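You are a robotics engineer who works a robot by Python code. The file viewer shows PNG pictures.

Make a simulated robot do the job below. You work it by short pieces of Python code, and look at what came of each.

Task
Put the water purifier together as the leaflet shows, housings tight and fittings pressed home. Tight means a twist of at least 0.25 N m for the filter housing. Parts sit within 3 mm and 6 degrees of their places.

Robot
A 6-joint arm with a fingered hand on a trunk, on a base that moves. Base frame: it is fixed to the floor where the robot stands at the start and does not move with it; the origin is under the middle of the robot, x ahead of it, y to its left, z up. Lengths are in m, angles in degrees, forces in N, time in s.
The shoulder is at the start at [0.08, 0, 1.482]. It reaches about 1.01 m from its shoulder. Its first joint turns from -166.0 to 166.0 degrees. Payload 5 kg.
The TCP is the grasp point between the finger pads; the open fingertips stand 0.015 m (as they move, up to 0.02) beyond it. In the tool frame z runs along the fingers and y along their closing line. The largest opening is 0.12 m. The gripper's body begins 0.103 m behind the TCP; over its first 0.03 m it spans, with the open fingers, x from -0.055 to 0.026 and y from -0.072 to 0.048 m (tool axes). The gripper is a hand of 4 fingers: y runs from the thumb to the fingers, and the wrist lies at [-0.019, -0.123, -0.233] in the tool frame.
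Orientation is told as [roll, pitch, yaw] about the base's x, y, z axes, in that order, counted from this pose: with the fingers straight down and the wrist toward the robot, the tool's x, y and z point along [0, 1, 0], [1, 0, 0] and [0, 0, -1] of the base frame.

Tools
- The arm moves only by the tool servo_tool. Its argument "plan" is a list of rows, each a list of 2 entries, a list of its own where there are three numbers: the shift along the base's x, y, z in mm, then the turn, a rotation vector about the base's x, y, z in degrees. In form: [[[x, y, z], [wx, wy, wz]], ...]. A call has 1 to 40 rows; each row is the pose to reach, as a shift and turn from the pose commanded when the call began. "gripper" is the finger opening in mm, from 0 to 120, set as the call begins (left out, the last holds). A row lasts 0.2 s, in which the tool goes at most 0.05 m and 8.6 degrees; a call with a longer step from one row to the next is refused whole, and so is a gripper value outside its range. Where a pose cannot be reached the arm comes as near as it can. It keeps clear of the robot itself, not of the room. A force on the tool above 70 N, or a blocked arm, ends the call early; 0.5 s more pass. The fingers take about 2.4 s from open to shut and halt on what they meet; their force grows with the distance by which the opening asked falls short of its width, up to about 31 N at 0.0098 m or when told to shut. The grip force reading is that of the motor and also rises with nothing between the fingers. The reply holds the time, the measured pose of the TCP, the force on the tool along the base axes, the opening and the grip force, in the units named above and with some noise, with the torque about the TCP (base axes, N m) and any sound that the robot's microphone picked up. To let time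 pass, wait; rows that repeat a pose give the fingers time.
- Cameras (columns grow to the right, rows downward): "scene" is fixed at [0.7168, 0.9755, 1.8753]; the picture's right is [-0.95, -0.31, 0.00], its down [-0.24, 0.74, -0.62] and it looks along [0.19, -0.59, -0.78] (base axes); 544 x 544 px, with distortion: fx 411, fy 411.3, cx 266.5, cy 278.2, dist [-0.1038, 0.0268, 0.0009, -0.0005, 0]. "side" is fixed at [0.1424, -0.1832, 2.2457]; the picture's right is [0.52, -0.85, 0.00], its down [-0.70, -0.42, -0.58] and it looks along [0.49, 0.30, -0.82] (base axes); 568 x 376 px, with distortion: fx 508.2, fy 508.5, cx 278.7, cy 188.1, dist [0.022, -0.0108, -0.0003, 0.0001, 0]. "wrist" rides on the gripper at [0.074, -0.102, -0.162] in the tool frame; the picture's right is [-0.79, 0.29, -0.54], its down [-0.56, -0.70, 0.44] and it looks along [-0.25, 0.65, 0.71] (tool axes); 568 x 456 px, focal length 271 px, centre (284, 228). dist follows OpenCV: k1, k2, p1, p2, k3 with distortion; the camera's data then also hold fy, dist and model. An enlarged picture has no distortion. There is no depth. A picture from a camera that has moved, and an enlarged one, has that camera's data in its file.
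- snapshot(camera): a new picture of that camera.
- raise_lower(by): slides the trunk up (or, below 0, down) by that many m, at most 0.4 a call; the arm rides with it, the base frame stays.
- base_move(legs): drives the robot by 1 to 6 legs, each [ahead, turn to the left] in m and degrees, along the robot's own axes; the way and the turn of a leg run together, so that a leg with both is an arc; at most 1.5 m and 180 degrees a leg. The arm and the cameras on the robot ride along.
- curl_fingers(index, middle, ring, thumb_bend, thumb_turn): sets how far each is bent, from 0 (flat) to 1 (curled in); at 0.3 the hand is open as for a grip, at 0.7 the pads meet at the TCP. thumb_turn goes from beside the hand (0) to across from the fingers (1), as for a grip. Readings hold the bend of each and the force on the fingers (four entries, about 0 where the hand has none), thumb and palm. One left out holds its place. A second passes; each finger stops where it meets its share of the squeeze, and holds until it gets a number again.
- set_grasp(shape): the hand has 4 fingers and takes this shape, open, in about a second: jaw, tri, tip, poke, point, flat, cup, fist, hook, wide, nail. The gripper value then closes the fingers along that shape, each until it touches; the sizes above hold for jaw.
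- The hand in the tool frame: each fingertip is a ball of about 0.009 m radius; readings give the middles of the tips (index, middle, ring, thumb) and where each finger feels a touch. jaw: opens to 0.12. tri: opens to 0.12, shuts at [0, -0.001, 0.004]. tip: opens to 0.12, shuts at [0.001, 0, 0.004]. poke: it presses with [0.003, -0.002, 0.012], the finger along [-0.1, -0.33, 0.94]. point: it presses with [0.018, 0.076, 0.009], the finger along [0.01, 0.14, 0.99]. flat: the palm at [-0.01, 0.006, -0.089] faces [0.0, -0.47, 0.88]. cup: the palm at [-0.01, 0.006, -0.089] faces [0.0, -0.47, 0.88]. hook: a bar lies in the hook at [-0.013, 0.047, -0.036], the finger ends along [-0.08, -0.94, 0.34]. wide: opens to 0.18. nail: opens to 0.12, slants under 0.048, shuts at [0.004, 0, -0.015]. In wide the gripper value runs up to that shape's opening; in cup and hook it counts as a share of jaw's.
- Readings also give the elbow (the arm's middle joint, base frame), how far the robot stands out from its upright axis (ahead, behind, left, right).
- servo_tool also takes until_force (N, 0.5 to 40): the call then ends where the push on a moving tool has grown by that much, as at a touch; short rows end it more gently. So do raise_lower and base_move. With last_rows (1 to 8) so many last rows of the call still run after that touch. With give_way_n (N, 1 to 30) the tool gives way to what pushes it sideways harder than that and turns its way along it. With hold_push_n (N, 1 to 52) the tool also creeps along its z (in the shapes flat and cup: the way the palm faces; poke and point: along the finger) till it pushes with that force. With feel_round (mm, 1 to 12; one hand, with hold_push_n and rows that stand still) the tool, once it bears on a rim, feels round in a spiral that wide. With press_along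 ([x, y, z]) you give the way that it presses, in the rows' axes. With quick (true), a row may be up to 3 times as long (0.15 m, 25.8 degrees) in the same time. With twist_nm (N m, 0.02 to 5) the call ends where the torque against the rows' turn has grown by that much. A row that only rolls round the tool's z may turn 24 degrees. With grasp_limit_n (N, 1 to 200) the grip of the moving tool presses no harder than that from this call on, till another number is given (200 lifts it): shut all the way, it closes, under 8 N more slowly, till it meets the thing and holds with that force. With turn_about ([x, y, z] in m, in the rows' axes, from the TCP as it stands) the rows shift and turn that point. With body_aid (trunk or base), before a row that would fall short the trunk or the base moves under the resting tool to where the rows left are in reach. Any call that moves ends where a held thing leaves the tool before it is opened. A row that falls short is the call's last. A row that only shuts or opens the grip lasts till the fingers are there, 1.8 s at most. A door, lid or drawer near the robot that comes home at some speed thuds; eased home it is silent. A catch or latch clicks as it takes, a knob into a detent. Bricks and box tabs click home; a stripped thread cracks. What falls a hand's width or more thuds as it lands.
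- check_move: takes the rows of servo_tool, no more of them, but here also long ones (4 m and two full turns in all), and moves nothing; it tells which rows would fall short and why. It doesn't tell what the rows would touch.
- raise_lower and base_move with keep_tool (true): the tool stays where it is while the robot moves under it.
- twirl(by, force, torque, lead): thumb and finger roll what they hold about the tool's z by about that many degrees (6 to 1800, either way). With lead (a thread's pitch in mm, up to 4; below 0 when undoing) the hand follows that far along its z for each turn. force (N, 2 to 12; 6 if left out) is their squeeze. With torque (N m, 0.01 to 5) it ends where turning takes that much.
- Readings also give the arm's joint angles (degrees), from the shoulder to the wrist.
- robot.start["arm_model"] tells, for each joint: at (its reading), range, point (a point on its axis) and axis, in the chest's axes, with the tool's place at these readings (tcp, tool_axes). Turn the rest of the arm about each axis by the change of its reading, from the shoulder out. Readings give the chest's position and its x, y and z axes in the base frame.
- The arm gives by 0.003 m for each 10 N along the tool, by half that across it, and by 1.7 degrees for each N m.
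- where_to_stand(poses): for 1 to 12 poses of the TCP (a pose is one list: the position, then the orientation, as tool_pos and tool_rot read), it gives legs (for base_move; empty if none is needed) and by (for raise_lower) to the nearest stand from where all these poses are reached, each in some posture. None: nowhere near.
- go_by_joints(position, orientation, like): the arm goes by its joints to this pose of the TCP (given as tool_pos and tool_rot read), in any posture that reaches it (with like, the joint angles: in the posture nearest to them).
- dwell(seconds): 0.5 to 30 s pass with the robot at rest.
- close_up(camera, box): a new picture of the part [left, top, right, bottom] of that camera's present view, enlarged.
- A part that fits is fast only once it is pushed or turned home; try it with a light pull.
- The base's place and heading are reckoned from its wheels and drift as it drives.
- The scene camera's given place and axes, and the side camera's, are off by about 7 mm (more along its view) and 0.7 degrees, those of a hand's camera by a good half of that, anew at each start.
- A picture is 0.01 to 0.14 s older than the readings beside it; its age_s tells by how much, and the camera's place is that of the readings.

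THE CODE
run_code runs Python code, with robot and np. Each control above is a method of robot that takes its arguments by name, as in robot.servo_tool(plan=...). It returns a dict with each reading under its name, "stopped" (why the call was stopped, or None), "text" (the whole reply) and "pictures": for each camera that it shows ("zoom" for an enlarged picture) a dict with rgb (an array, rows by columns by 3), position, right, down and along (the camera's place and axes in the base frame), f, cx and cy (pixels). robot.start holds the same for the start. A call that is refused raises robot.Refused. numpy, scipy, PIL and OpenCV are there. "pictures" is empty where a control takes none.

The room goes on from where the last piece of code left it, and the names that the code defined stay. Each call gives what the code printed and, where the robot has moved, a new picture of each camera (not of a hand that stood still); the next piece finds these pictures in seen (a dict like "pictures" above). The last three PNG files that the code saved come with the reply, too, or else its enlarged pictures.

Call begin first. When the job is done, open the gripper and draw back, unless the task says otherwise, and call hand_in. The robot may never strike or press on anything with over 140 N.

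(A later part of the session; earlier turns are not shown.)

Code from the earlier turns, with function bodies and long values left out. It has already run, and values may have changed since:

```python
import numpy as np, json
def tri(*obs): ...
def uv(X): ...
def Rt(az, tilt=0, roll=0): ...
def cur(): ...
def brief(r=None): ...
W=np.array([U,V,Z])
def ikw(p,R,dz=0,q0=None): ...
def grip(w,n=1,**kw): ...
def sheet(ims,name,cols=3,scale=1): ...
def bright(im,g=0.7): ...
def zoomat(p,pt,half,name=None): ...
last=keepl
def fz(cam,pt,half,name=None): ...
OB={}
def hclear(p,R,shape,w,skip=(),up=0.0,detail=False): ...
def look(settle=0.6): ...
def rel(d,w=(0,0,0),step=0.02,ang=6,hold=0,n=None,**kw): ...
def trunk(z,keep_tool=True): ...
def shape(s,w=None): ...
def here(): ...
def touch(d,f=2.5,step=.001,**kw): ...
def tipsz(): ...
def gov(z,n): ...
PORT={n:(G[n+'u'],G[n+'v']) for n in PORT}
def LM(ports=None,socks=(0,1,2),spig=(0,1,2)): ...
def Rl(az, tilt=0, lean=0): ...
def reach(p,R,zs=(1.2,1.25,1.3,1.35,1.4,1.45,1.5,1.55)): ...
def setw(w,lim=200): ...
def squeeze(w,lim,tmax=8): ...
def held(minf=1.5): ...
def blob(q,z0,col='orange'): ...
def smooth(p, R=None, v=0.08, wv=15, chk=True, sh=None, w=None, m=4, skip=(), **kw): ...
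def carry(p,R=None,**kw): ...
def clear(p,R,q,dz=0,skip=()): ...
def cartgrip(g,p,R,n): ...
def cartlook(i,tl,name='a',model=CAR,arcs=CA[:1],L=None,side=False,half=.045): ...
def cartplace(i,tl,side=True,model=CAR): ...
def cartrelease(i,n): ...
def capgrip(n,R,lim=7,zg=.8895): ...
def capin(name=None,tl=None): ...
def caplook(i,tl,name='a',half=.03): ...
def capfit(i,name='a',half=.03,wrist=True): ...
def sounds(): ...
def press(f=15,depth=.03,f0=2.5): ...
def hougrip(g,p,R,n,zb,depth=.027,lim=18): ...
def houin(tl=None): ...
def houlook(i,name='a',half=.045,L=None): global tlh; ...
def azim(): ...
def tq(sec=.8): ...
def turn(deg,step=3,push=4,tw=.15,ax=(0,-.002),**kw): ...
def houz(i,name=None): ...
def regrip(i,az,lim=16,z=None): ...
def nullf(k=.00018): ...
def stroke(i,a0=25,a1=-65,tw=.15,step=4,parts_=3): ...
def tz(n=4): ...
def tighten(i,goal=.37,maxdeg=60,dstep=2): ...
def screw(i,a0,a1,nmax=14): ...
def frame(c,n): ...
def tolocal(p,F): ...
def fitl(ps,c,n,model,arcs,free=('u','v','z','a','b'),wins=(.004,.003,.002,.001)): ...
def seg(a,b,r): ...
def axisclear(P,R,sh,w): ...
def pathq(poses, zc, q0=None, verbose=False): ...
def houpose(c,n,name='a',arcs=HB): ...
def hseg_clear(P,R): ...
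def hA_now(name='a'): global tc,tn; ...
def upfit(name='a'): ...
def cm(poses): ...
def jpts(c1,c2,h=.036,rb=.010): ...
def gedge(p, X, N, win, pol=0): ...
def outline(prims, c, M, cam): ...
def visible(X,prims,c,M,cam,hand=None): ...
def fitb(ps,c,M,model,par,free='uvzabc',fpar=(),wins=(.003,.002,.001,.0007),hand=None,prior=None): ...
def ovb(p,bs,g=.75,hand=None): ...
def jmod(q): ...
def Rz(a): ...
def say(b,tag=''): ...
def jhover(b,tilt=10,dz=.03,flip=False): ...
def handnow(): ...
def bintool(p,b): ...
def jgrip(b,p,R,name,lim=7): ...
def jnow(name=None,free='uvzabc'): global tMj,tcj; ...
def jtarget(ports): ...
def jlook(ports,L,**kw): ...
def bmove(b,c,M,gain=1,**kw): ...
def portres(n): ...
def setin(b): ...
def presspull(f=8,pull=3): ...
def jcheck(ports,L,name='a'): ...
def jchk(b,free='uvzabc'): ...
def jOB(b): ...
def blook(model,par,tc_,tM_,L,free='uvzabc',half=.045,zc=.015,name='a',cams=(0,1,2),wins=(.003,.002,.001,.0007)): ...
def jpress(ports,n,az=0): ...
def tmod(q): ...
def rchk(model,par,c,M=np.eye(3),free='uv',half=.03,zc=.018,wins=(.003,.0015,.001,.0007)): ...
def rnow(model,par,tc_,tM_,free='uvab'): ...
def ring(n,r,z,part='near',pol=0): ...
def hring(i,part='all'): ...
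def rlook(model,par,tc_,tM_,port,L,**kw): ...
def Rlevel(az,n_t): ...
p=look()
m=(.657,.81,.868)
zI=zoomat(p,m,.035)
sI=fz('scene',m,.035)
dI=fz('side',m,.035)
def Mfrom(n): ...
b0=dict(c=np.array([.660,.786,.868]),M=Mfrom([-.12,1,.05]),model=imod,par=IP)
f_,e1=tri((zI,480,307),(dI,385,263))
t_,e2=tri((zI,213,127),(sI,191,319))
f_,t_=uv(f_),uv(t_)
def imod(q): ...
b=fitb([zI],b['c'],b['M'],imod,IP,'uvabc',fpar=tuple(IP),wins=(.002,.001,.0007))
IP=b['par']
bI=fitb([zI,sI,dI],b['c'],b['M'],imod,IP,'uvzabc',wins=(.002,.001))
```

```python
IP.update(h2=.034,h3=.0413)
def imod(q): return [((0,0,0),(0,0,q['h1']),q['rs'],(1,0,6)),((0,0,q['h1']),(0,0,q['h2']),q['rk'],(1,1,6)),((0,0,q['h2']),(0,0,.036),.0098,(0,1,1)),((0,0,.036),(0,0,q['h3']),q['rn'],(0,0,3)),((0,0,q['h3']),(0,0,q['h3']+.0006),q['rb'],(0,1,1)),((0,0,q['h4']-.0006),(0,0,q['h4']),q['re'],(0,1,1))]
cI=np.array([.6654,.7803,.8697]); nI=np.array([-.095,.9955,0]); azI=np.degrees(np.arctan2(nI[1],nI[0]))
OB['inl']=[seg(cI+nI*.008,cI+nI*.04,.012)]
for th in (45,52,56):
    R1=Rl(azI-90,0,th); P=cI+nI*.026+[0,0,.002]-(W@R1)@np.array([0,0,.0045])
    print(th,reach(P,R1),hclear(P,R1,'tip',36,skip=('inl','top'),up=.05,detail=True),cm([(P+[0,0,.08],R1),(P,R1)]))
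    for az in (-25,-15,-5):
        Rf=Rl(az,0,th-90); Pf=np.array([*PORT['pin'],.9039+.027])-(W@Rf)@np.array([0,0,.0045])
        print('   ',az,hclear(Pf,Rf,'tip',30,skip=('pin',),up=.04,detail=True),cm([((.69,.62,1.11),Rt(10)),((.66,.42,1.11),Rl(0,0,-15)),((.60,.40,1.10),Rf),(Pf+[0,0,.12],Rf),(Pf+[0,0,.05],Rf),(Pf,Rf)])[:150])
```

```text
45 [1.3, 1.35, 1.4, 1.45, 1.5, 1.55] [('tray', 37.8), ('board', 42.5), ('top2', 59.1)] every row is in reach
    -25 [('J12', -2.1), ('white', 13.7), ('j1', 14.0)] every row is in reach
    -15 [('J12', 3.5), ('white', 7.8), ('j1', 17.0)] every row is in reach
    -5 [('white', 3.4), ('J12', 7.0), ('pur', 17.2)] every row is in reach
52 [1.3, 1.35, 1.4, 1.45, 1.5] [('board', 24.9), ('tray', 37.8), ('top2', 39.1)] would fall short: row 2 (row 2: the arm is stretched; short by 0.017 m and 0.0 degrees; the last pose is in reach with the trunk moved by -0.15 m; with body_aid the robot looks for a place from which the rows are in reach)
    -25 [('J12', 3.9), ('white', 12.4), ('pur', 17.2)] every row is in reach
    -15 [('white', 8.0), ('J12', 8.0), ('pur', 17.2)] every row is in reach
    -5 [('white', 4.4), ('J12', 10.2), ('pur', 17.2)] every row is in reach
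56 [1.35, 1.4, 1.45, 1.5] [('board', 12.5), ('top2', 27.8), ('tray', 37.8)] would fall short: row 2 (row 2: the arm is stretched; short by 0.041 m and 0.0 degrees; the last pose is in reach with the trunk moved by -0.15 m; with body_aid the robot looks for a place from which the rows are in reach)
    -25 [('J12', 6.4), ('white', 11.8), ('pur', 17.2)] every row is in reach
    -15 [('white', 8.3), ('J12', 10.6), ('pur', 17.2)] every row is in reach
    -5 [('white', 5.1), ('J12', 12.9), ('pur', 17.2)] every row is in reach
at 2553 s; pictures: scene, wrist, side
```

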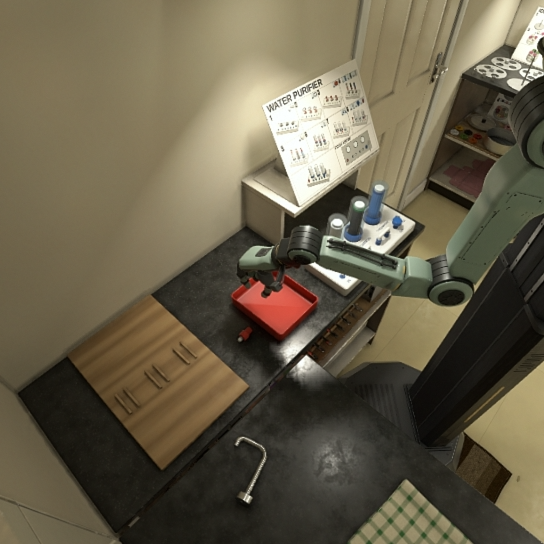

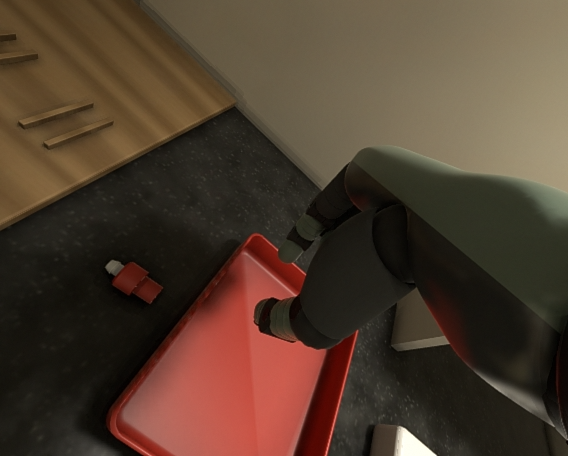

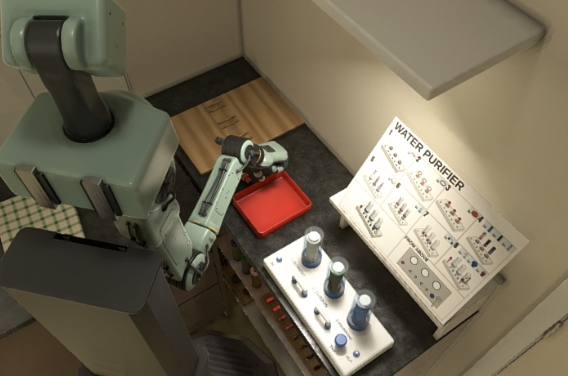

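```python
th=54; R1=Rl(azI-90,0,th); P=cI+nI*.026+[0,0,.002]-(W@R1)@np.array([0,0,.0045])
smooth((.68,.80,.96),Rt(6),sh='tip',w=36); trunk(1.40)
smooth(P+[0,0,.08],R1,wv=20,sh='tip',w=36); smooth(P+[0,0,.03],R1,v=.05,sh='tip',w=36)
ims=[]; b,t,p=rchk(imod,IP,cI,Mfrom(nI),'uvzc',half=.04,zc=.025)
m=cI+nI*.025; ims+=[bright(fz('scene',m,.06)['rgb']),bright(fz('side',m,.06)['rgb'])]; sheet(ims,'a',3,.85); brief(); print(last['fingertips'],p['P'])
```

```text
c [0.6663 0.779  0.8704] yaw -174.6 up tilt [-5.4 57. ] err 0.08 163
   foot in tool [10.4 -0.1 46.8]
t 2563.0 uvz [0.6625 0.8098 0.9059] rot [-54.2, 0.3, -20.1] F [-0.5, 0.9, -0.7] T [-0.01, -0.01, -0.01] w 0.0353 g 0.0 ff [0.0, 0.1, 0.0, 0.0, 0.0, 0.0] stop None
[[0.0014, 0.0263, 0.0044], [-0.0108, -0.0044, -0.0561], [-0.0327, -0.0083, -0.0645], [0.0003, -0.0279, 0.0033]] [0.6635 0.8107 0.9062]
at 2563 s; pictures: scene, wrist, side, a.png
```

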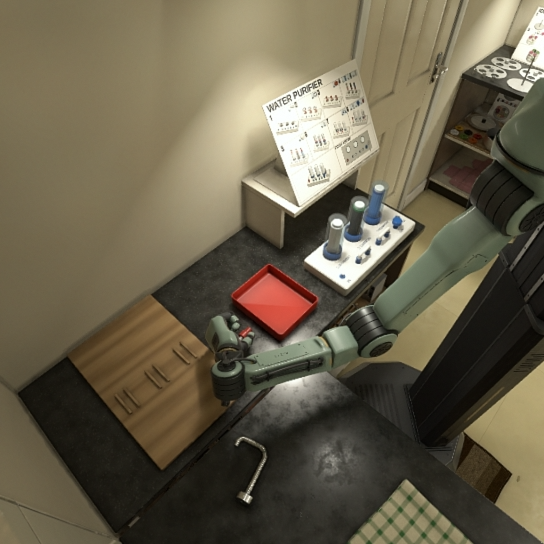

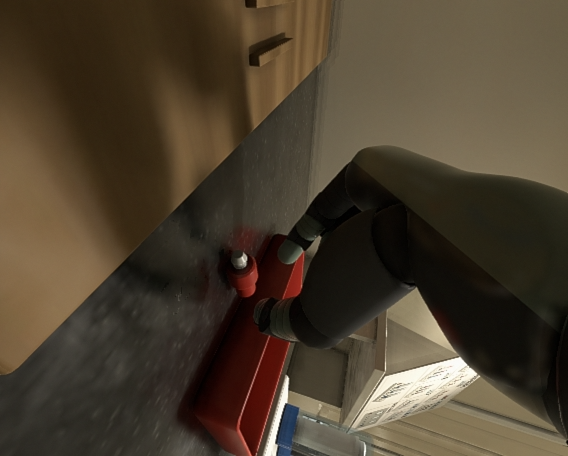

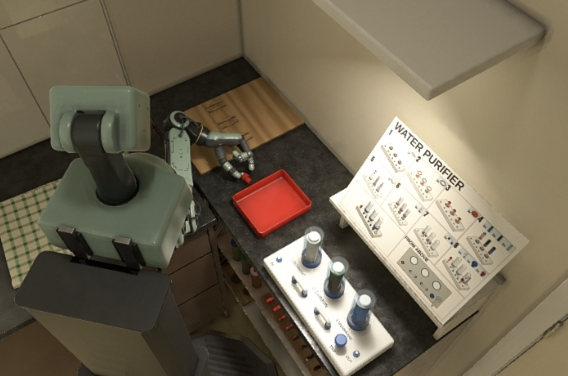

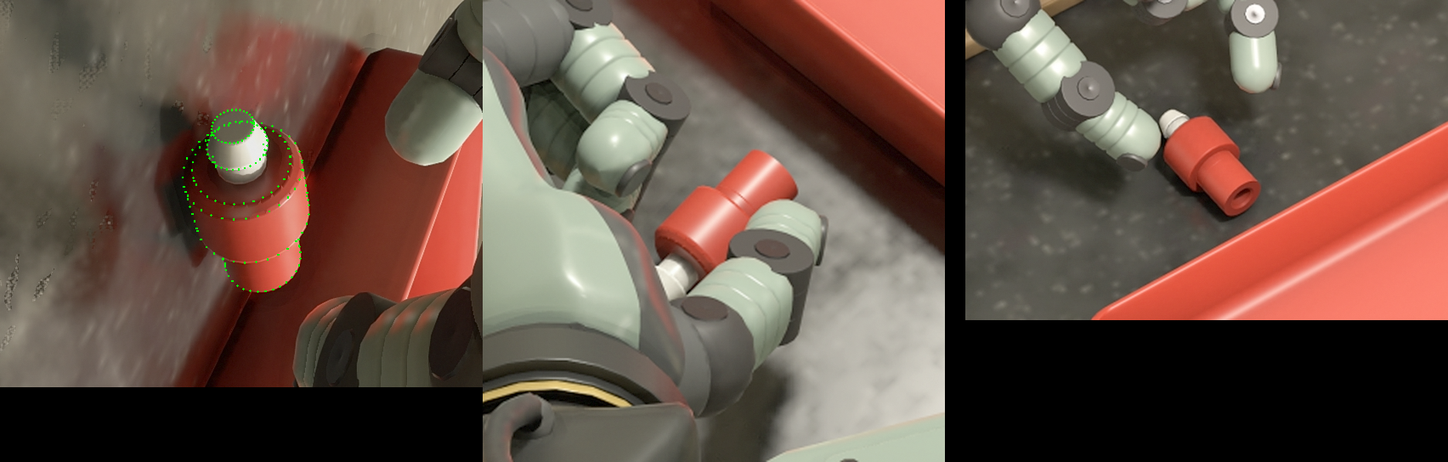

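```python
ct=np.array([.6636,.8058,.8765]); d=ct-(W@p['R'])@np.array([.0008,-.0008,.004])-p['P']; print(d*1000)
rel([d[0],d[1],0],n=1); r=rel([0,0,d[2]],step=.005,until_force=2.5); assert not r['stopped']
touch([0,0,-.0075],f=2,step=.0006); brief(); print(last['touch'])
if last['stopped']: rel([0,0,.0006],n=1)
ims=[]; b,t,p=rchk(imod,IP,b['c'],b['M'],'uvzc',half=.04,zc=.025); print('body mid in tool',((t[0]+t[1]@[0,0,.026])*1000).round(1))
ims+=[bright(fz('side',m,.04)['rgb'])]; sheet(ims,'a',3,.85)
```

```text
[  0.6492  -2.1035 -26.7282]
t 2568.1 uvz [0.6635 0.8081 0.8724] rot [-54.3, 0.3, -20.0] F [-0.1, -0.1, 0.6] T [0.01, -0.02, 0.0] w 0.0355 g 0.1 ff [0.6, 0.0, 0.0, 0.1, 0.0, 0.0] stop stopped in row 13: the force on the tool changed by as much as was asked; the commanded pose now lies on the row's line, as far along as the tool got
[[0.0046, 0.0289, 0.0163], None, None, None]
 c [0.6668 0.7794 0.8713] yaw -174.4 up tilt [-5.6 57. ] err 0.1 141
   foot in tool [-14.6  -0.8  25.8]
body mid in tool [ 0.6 -0.7  4.6]
at 2569 s; pictures: scene, wrist, side, a.png
```

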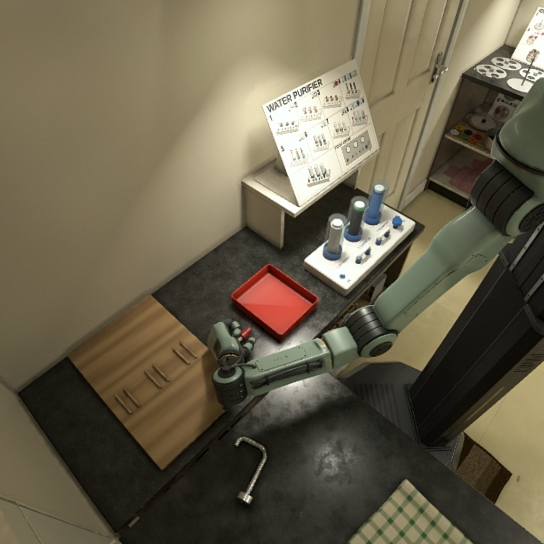

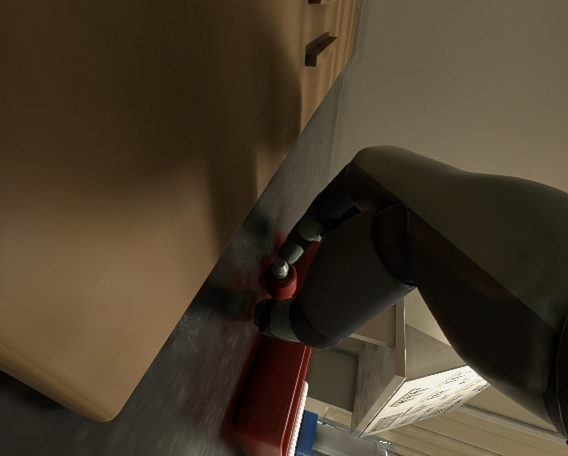

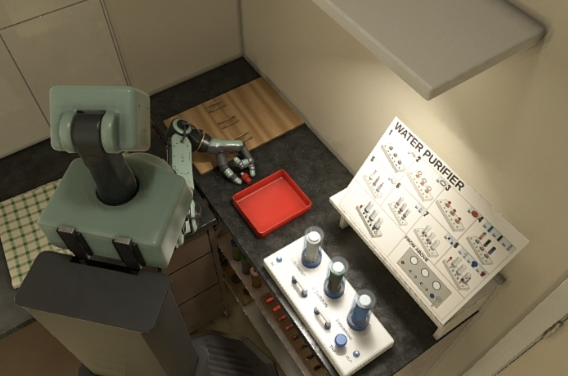

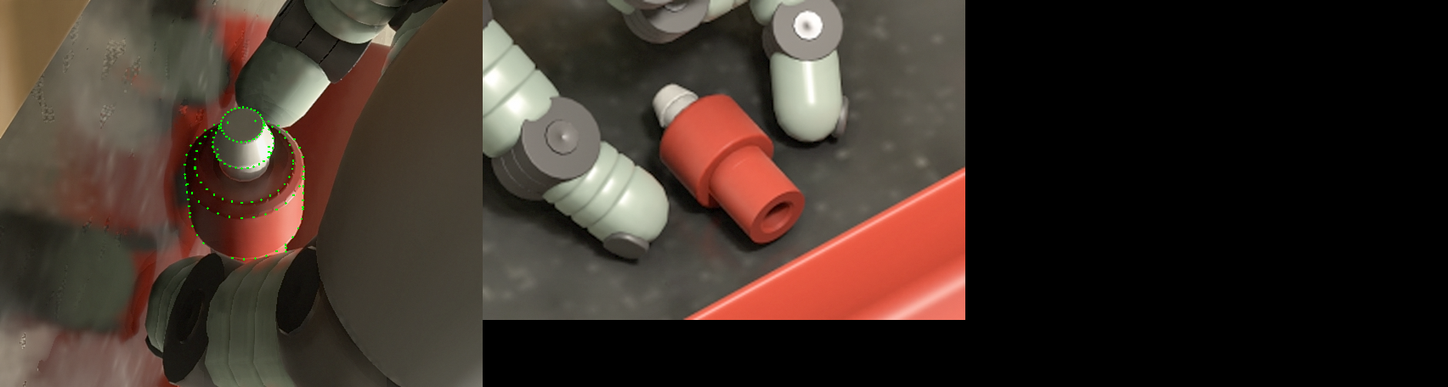

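```python
import inspect
print(brief() if callable(brief) else '')
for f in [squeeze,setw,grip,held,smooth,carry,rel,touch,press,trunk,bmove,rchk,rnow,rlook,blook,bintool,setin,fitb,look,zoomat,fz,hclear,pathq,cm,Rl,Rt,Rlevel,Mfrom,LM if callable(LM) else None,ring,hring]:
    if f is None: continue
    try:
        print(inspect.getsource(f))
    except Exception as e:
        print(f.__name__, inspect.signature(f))
```

```text
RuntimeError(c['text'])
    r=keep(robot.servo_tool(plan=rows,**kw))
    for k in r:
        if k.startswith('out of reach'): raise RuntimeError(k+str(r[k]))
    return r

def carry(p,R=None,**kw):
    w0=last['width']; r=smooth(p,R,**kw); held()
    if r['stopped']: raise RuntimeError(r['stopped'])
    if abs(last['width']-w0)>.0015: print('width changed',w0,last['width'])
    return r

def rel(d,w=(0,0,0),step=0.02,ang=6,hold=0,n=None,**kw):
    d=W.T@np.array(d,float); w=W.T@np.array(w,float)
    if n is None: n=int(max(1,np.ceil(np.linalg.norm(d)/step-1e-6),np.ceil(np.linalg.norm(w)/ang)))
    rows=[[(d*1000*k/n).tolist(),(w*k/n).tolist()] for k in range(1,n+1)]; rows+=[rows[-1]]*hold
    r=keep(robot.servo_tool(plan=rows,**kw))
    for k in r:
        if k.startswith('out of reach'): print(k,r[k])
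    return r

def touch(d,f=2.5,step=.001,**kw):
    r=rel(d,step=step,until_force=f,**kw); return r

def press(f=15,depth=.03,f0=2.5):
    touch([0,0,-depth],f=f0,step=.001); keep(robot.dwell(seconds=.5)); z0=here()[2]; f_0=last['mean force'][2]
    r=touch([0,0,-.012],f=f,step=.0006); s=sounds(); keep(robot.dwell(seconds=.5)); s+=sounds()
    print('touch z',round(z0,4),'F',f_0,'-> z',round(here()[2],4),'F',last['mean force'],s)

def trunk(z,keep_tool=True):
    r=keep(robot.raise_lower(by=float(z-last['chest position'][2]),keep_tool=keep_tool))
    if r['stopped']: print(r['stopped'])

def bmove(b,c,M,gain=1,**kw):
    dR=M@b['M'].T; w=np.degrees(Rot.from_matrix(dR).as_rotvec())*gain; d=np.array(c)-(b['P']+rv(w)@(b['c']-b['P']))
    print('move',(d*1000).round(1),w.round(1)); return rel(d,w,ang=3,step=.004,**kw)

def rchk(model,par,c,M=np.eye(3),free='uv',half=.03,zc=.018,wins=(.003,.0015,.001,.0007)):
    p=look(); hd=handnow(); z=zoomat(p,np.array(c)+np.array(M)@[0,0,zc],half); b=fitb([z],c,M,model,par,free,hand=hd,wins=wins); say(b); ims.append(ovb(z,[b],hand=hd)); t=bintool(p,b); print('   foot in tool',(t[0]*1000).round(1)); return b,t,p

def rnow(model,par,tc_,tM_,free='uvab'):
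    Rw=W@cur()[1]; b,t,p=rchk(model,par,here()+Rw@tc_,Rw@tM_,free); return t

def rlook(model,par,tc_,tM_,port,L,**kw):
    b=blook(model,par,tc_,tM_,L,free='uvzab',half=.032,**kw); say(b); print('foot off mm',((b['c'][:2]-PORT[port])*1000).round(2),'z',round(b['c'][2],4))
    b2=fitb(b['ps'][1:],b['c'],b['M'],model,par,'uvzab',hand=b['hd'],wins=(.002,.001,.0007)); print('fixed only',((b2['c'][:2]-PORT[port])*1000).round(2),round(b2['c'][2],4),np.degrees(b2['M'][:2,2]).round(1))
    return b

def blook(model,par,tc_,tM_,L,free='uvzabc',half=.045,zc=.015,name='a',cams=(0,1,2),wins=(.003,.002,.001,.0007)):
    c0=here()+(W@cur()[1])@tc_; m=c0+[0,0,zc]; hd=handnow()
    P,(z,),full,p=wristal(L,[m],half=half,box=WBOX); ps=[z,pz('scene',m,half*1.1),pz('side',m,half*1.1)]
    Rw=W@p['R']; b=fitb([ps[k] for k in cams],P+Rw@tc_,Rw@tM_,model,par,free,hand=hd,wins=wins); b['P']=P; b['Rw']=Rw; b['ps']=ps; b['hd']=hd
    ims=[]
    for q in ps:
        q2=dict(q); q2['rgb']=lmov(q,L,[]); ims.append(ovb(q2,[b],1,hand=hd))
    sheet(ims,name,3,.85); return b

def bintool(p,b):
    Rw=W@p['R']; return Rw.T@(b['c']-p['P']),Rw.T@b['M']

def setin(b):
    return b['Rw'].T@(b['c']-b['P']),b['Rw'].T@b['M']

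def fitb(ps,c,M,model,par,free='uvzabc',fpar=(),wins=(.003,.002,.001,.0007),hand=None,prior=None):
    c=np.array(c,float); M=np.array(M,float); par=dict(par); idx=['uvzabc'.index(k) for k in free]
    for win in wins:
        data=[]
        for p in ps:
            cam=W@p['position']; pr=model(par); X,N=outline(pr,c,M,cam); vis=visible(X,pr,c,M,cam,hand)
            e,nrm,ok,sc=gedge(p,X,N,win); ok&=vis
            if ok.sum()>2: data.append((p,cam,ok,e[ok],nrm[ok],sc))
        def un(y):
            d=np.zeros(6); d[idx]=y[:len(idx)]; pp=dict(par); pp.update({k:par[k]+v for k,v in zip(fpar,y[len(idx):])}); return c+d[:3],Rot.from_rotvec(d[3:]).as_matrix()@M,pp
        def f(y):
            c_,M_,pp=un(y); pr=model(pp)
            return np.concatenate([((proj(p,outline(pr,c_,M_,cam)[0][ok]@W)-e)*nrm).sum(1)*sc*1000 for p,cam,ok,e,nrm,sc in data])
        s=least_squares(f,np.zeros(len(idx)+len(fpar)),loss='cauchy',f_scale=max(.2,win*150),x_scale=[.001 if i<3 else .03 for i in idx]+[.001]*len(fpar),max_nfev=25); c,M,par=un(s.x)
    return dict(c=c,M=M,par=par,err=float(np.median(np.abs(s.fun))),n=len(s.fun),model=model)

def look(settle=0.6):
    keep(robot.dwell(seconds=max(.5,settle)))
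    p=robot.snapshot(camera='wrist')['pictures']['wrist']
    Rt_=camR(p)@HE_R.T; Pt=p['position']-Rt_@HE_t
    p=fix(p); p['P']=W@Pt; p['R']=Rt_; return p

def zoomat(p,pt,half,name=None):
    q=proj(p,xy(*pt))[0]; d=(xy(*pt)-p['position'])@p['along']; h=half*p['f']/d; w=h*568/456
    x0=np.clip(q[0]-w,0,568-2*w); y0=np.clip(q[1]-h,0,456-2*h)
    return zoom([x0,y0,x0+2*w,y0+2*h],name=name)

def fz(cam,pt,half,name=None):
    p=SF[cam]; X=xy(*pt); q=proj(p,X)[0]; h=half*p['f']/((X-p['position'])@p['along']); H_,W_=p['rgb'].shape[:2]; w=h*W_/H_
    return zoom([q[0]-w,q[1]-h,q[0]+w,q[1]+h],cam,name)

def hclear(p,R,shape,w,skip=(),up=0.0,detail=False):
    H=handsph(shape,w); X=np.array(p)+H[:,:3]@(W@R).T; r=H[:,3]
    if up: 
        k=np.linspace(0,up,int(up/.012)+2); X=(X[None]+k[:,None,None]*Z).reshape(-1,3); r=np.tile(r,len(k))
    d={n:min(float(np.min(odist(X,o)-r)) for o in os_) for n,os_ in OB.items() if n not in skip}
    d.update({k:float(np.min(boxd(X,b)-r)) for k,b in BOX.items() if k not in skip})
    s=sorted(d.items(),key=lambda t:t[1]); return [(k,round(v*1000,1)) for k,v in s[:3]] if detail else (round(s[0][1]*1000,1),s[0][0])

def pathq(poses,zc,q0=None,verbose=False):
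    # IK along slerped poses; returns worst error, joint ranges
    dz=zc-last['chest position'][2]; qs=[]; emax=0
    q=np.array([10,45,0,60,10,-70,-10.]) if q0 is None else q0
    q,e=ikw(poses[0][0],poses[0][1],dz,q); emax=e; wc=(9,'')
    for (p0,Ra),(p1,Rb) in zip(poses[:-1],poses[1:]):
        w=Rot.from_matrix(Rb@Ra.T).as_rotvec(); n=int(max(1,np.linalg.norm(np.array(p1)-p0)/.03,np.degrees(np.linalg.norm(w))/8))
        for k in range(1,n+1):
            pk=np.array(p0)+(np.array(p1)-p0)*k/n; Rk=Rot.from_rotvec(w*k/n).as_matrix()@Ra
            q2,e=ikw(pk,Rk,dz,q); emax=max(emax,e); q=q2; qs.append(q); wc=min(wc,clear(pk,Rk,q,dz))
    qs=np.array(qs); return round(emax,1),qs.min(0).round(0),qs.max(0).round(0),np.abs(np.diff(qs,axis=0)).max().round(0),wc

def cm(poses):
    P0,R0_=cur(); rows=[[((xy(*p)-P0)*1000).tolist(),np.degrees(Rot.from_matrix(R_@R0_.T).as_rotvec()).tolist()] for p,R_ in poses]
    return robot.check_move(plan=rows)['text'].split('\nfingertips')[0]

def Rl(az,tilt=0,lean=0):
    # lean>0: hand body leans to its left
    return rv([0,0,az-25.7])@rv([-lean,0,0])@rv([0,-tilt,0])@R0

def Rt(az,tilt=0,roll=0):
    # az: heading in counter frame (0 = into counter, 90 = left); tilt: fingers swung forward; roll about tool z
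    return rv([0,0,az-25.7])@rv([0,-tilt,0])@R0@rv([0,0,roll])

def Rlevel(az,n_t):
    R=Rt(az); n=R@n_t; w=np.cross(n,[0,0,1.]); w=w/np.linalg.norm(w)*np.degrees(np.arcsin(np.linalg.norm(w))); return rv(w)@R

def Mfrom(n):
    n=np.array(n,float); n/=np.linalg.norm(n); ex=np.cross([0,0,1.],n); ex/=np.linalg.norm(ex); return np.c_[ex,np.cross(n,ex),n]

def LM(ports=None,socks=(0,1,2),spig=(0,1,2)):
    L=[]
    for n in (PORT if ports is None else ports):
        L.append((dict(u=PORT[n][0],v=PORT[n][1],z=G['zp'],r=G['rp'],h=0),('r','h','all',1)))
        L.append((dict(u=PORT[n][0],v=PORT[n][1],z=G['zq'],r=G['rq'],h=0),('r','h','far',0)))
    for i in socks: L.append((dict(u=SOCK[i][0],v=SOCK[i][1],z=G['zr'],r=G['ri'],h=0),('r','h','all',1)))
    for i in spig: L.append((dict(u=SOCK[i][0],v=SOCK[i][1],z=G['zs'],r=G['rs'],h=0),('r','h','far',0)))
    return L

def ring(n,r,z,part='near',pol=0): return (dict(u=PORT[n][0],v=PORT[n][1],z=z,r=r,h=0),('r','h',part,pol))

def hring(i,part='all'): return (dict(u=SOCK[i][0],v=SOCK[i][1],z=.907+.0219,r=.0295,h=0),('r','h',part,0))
at 2569 s; pictures: none, as the robot has not moved
```

```python
print(here(),last['width'])
ims=[]
b,t,p=rchk(imod,IP,b['c'],b['M'],'uvb',half=.04,zc=.025)
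ims.append(fz('side',b['c']+b['M']@[0,0,.025],.05)['rgb']); ims.append(fz('scene',b['c']+b['M']@[0,0,.025],.05)['rgb'])
sheet(ims,'a',3,.85)
```

```text
[0.6632 0.8098 0.8733] 0.0358
 c [0.6666 0.7796 0.8713] yaw -174.4 up tilt [-5.6 57. ] err 0.1 138
   foot in tool [-14.5  -0.9  25.6]
at 2570 s; pictures: scene, wrist, side, a.png
```

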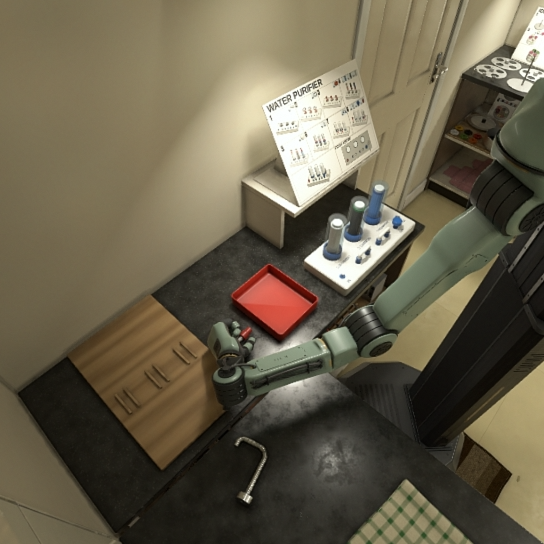

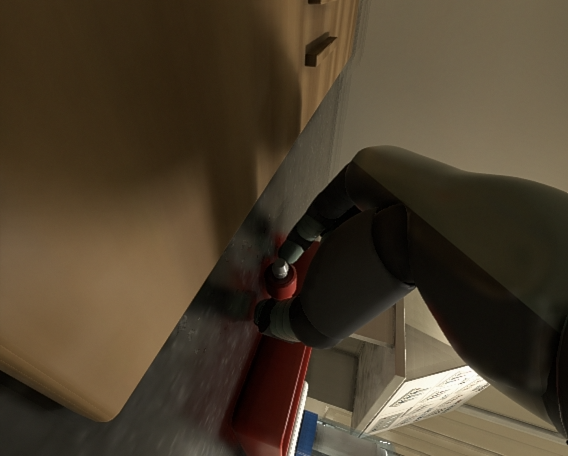

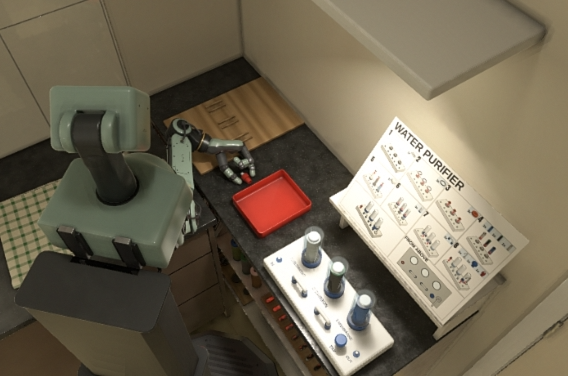

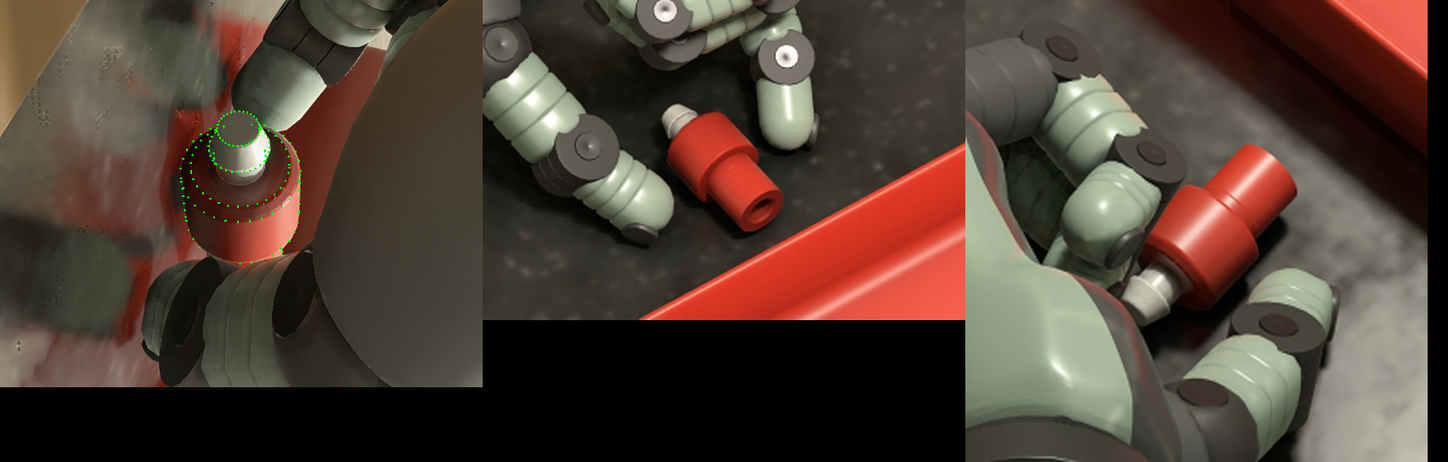

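```python
squeeze(0,3)
squeeze(0,7)
ims=[]
b,t,p=rchk(imod,IP,b['c'],b['M'],'uvb',half=.04,zc=.025)
ims.append(fz('side',b['c']+b['M']@[0,0,.025],.04)['rgb']); ims.append(fz('scene',b['c']+b['M']@[0,0,.025],.04)['rgb'])
sheet(ims,'a',3,.85)
print(last['text'])
```

```text
t 2571.8 uvz [0.6632 0.8099 0.8737] rot [-54.3, 0.2, -20.0] F [0.1, -0.6, 1.0] T [-0.01, 0.02, 0.03] w 0.0158 g 2.7 ff [4.9, 0.0, 0.1, 0.0, 3.5, 0.0] stop None
[[1.6, 17.2, 5.4], [0.1, -21.6, 3.6]]
t 2576.1 uvz [0.6632 0.8099 0.8737] rot [-54.3, 0.2, -20.0] F [0.0, 0.1, 0.9] T [-0.02, 0.0, 0.0] w 0.0151 g 3.3 ff [5.5, 0.1, 0.0, 0.0, 4.0, 0.0] stop None
[[1.6, 17.2, 5.4], [0.1, -21.6, 3.6]]
 c [0.6652 0.7797 0.8713] yaw -174.4 up tilt [-5.6 57. ] err 0.09 120
   foot in tool [-14.1  -2.2  25.7]
clock: 2576.7
tool_pos: [0.9488, 0.4422, 0.8737]
tool_rot: [-54.3, 0.2, -20.0]
ft_force: [0.0, -0.3, 1.3]
mean force: [-0.23, 0.0, 1.32]
torque: [-0.04, 0.01, -0.01]
width: 0.0151
grip_force: 2.9
shape: tip
bend: [0.63, 0.97, 0.99, 0.64, 1.0]
finger forces: [5.5, 0.0, 0.1, 0.0, 4.1, 0.0]
fingertips: [[0.0016, 0.0172, 0.0054], [-0.0106, -0.0043, -0.0626], [-0.0326, -0.0067, -0.0723], [0.0001, -0.0216, 0.0036]]
touch: [[0.0024, 0.0134, 0.0071], -, -, [-0.0001, -0.0125, 0.0023]]
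joint angles: [-19.2, 27.7, 0.0, 63.6, -61.4, -104.7, 29.6]
elbow: [0.6298, 0.4351, 1.057]
trunk travel left (down, up): [-0.679, 0.161]
robot x, y, heading: [0.3788, 0.2735, 19.6]
stands out: [0.693, 0.296, 0.338, 0.338]
chest position: [0.378, 0.2726, 1.3994]
chest axes: [[0.9433, 0.332, 0.0001], [-0.332, 0.9433, -0.0001], [-0.0001, 0.0, 1.0]]
at 2577 s; pictures: scene, wrist, side, a.png
```

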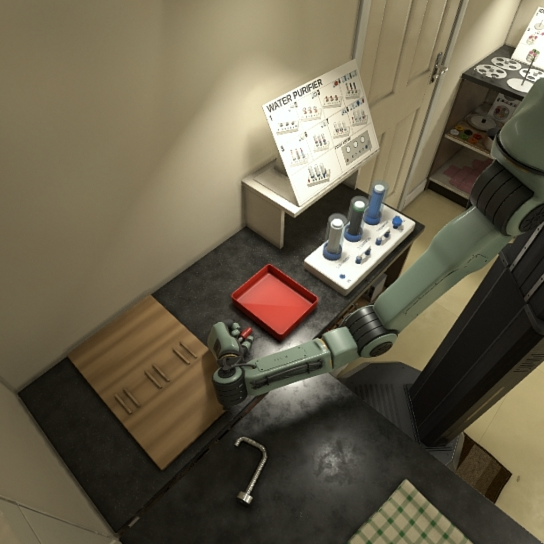

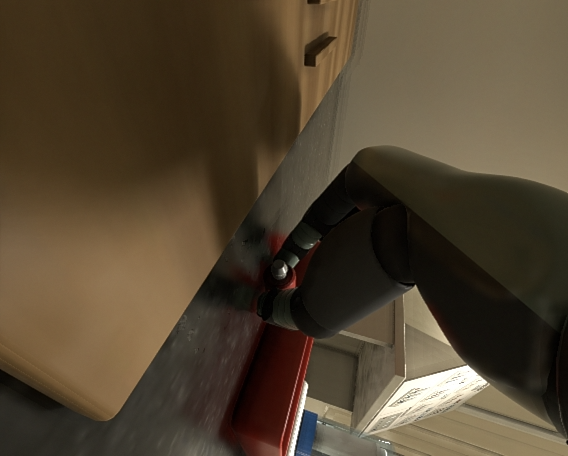

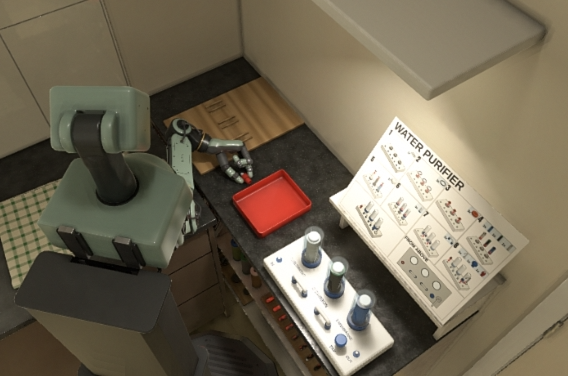

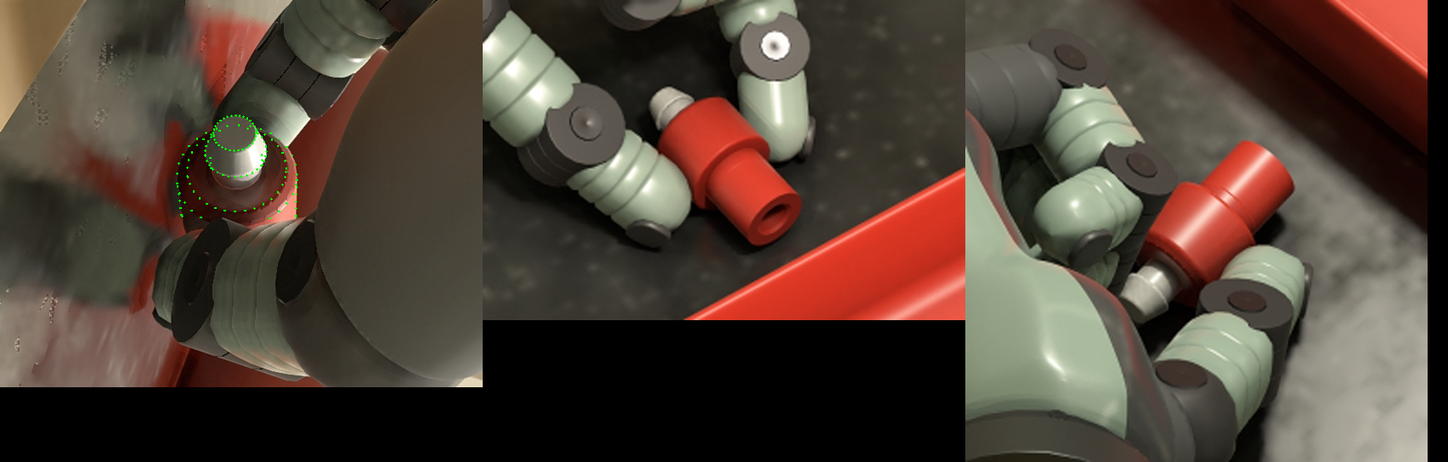

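```python
rel([0,0,.003],step=.001,hold=1); brief(); print(last['touch'],tipsz())
squeeze(0,7); print(last['touch'])
rel([0,0,.006],step=.002,hold=1); brief(); print(last['touch'],tipsz())
ims=[]
Rw=W@cur()[1]
b,t,p=rchk(imod,IP,here()+Rw@t[0],Rw@t[1],'uzab',half=.04,zc=.025)
ims.append(fz('side',b['c']+b['M']@[0,0,.025],.04)['rgb']); ims.append(fz('scene',b['c']+b['M']@[0,0,.025],.04)['rgb'])
sheet(ims,'a',3,.85); print(t[1][:,2])
```

```text
t 2577.5 uvz [0.6634 0.8083 0.876 ] rot [-54.3, 0.3, -20.0] F [-0.4, 0.1, 0.0] T [0.01, 0.0, -0.03] w 0.015 g 2.8 ff [4.0, 0.0, 0.0, 0.0, 4.0, 0.0] stop None
[[0.0012, 0.0103, 0.0041], None, None, [0.0001, -0.0134, 0.0034]] [[1.6, 17.2, 5.4], [0.4, -20.8, 3.6]]
t 2581.9 uvz [0.6634 0.8083 0.8759] rot [-54.3, 0.3, -20.0] F [-0.4, -0.6, 0.5] T [0.0, -0.03, -0.01] w 0.015 g 3.2 ff [3.9, 0.0, 0.0, 0.0, 4.0, 0.0] stop None
[[1.6, 17.2, 5.4], [0.4, -20.8, 3.6]]
[[0.0014, 0.0102, 0.0051], None, None, [-0.0002, -0.0127, 0.0044]]
t 2582.7 uvz [0.6638 0.809  0.8828] rot [-54.3, 0.3, -20.0] F [0.4, 0.2, -0.2] T [0.01, 0.01, 0.01] w 0.015 g 3.4 ff [4.1, 0.0, 0.0, 0.1, 4.1, 0.0] stop None
[[-0.0002, 0.0095, 0.0051], None, None, [-0.0003, -0.0134, 0.0038]] [[1.6, 17.2, 5.4], [0.4, -20.8, 3.6]]
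 c [0.6633 0.7798 0.8795] yaw -174.4 up tilt [-5.6 57. ] err 0.09 112
   foot in tool [-14.1  -2.   25.7]
[ 0.5828 -0.0005 -0.8125]
at 2583 s; pictures: scene, wrist, side, a.png
```

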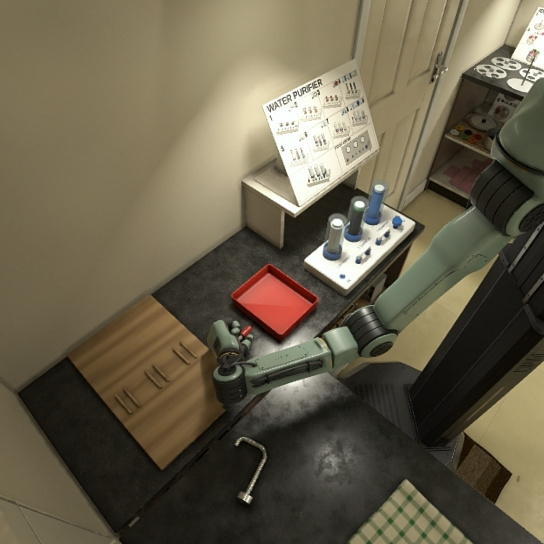

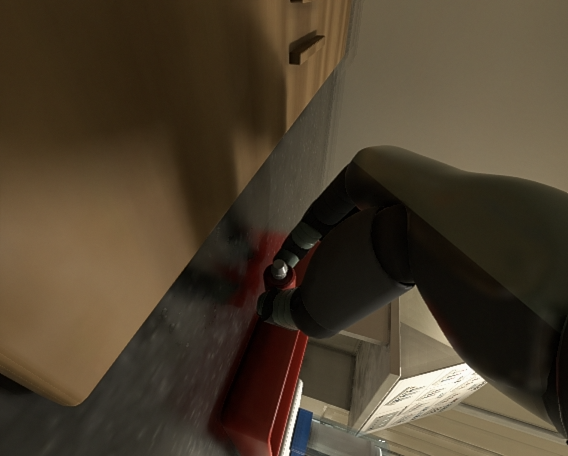

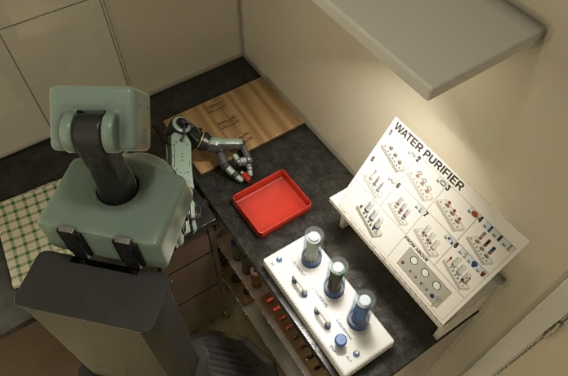

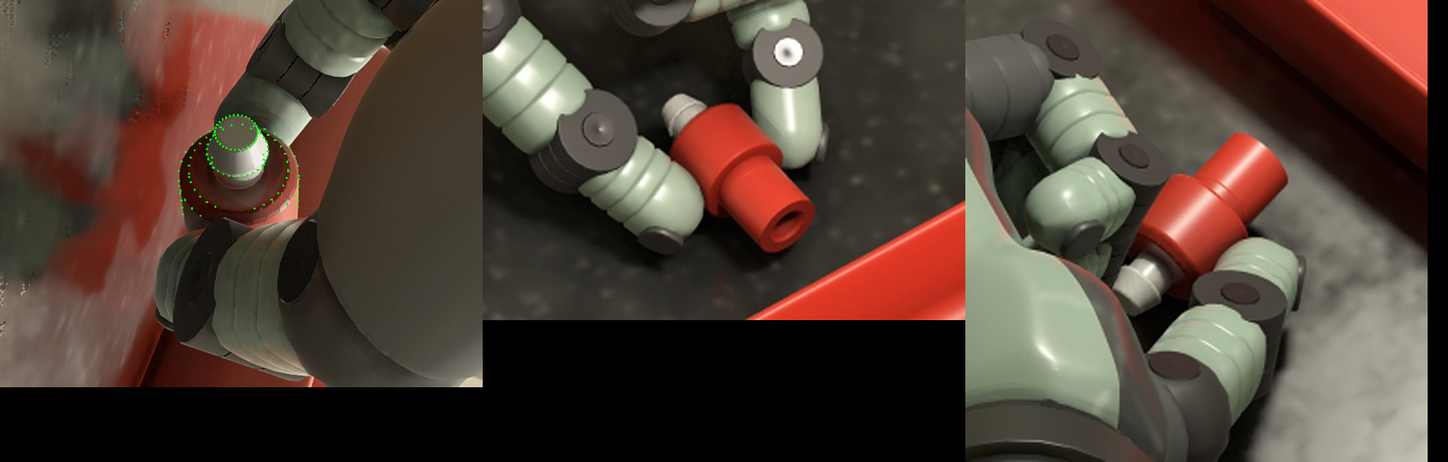

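```python
tc,tM=t
OB.pop('inl',None)
P=here()
carry([P[0],P[1]+.005,.93],v=.04); brief()
print(cm([((.665,.80,.95),Rl(5.5,0,20)),((.665,.80,.95),Rl(5.5,0,0))]))
carry([.665,.80,.95],Rl(5.5,0,20),v=.04,wv=12); brief()
carry([.665,.80,.95],Rl(5.5,0,0),v=.04,wv=12); brief()
ims=[]; t=rnow(imod,IP,tc,tM,'uvab'); print(t[1][:,2]); sheet(ims,'a',2,.85)
```

```text
t 2585.2 uvz [0.6637 0.8134 0.9307] rot [-54.3, 0.3, -20.0] F [0.3, 0.0, -0.8] T [0.06, 0.0, 0.01] w 0.015 g 3.0 ff [4.0, 0.0, 0.1, 0.1, 4.0, 0.0] stop None
every row is in reach
t 2588.7 uvz [0.6652 0.8013 0.9498] rot [-20.1, 0.1, -20.3] F [0.2, -0.2, 0.2] T [0.03, -0.02, -0.01] w 0.015 g 3.5 ff [4.0, 0.1, 0.0, 0.0, 4.0, 0.0] stop None
t 2591.2 uvz [0.664  0.7995 0.9491] rot [0.4, 0.0, -20.2] F [-0.4, -0.2, -0.2] T [-0.06, -0.02, 0.01] w 0.015 g 3.3 ff [3.8, 0.0, 0.0, 0.0, 4.0, 0.0] stop None
 c [0.6639 0.7843 0.9233] yaw -175.9 up tilt [-3.2 33. ] err 0.09 125
   foot in tool [-14.3  -1.8  26.1]
[ 0.5843  0.0015 -0.8114]
at 2592 s; pictures: scene, wrist, side, a.png
```

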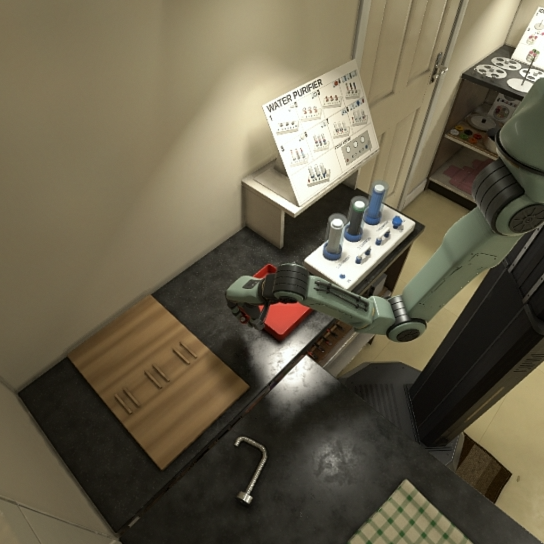

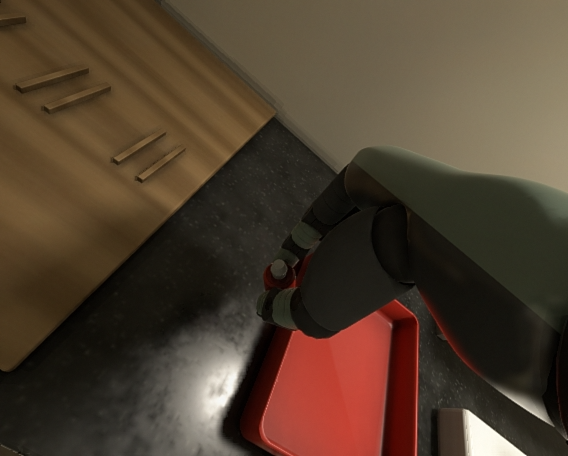

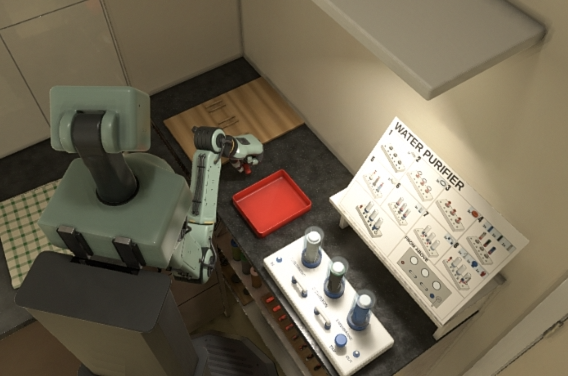

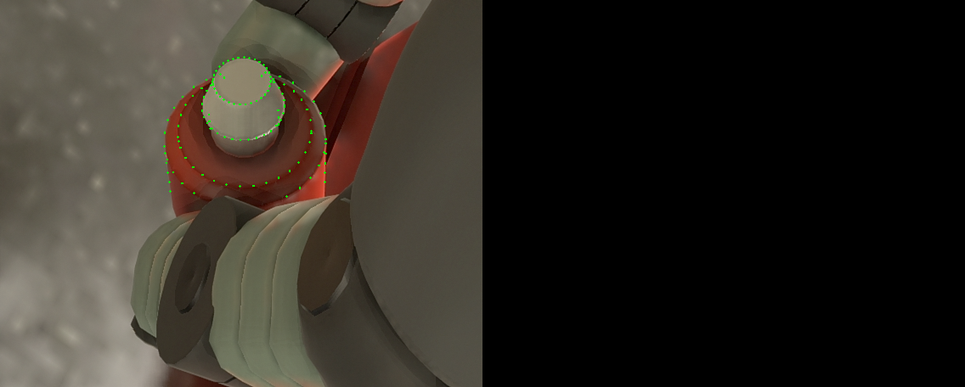

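```python
tc,tM=t
carry([.68,.70,1.0],Rt(8),v=.07); 
trunk(1.555); held(); brief()
carry([.69,.62,1.11],Rt(10),v=.07); brief()
Rf=Rl(-18,0,-36); n=(W@Rf)@tM[:,2]; print('axis at Rf',n)
Pf=np.r_[PORT['pin'],.9039]-(W@Rf)@tc; print(Pf)
print(cm([((.66,.42,1.11),Rl(0,0,-15)),((.60,.40,1.10),Rf),(Pf+[0,0,.12],Rf),(Pf+[0,0,.05],Rf),(Pf,Rf)]))
for dz in (.17,.12,.08,.05,.02,0): print(dz,hclear(Pf+[0,0,dz],Rf,'tip',22,detail=True))
```

```text
t 2597.1 uvz [0.6797 0.6991 0.9993] rot [0.0, -0.1, -18.0] F [0.2, -0.5, 0.1] T [0.03, -0.02, 0.01] w 0.015 g 3.1 ff [3.9, 0.0, 0.1, 0.0, 3.8, 0.0] stop None
t 2599.8 uvz [0.6891 0.6186 1.1107] rot [0.0, 0.1, -15.3] F [-1.0, 0.7, 0.1] T [-0.01, -0.02, 0.0] w 0.015 g 3.1 ff [3.9, 0.1, 0.0, 0.0, 3.9, 0.0] stop None
axis at Rf [ 0.0001 -0.0045  0.9999]
[0.5813 0.467  0.9334]
every row is in reach
0.17 [('white', 57.7), ('green', 100.3), ('lshelf', 149.2)]
0.12 [('white', 25.1), ('green', 75.1), ('J12', 113.7)]
0.08 [('white', 10.4), ('green', 56.3), ('J12', 74.5)]
0.05 [('white', 10.4), ('J12', 45.9), ('green', 53.6)]
0.02 [('white', 10.4), ('J12', 19.6), ('pin', 26.0)]
0 [('J12', 7.1), ('pin', 9.9), ('white', 10.4)]
at 2600 s; pictures: scene, wrist, side
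```

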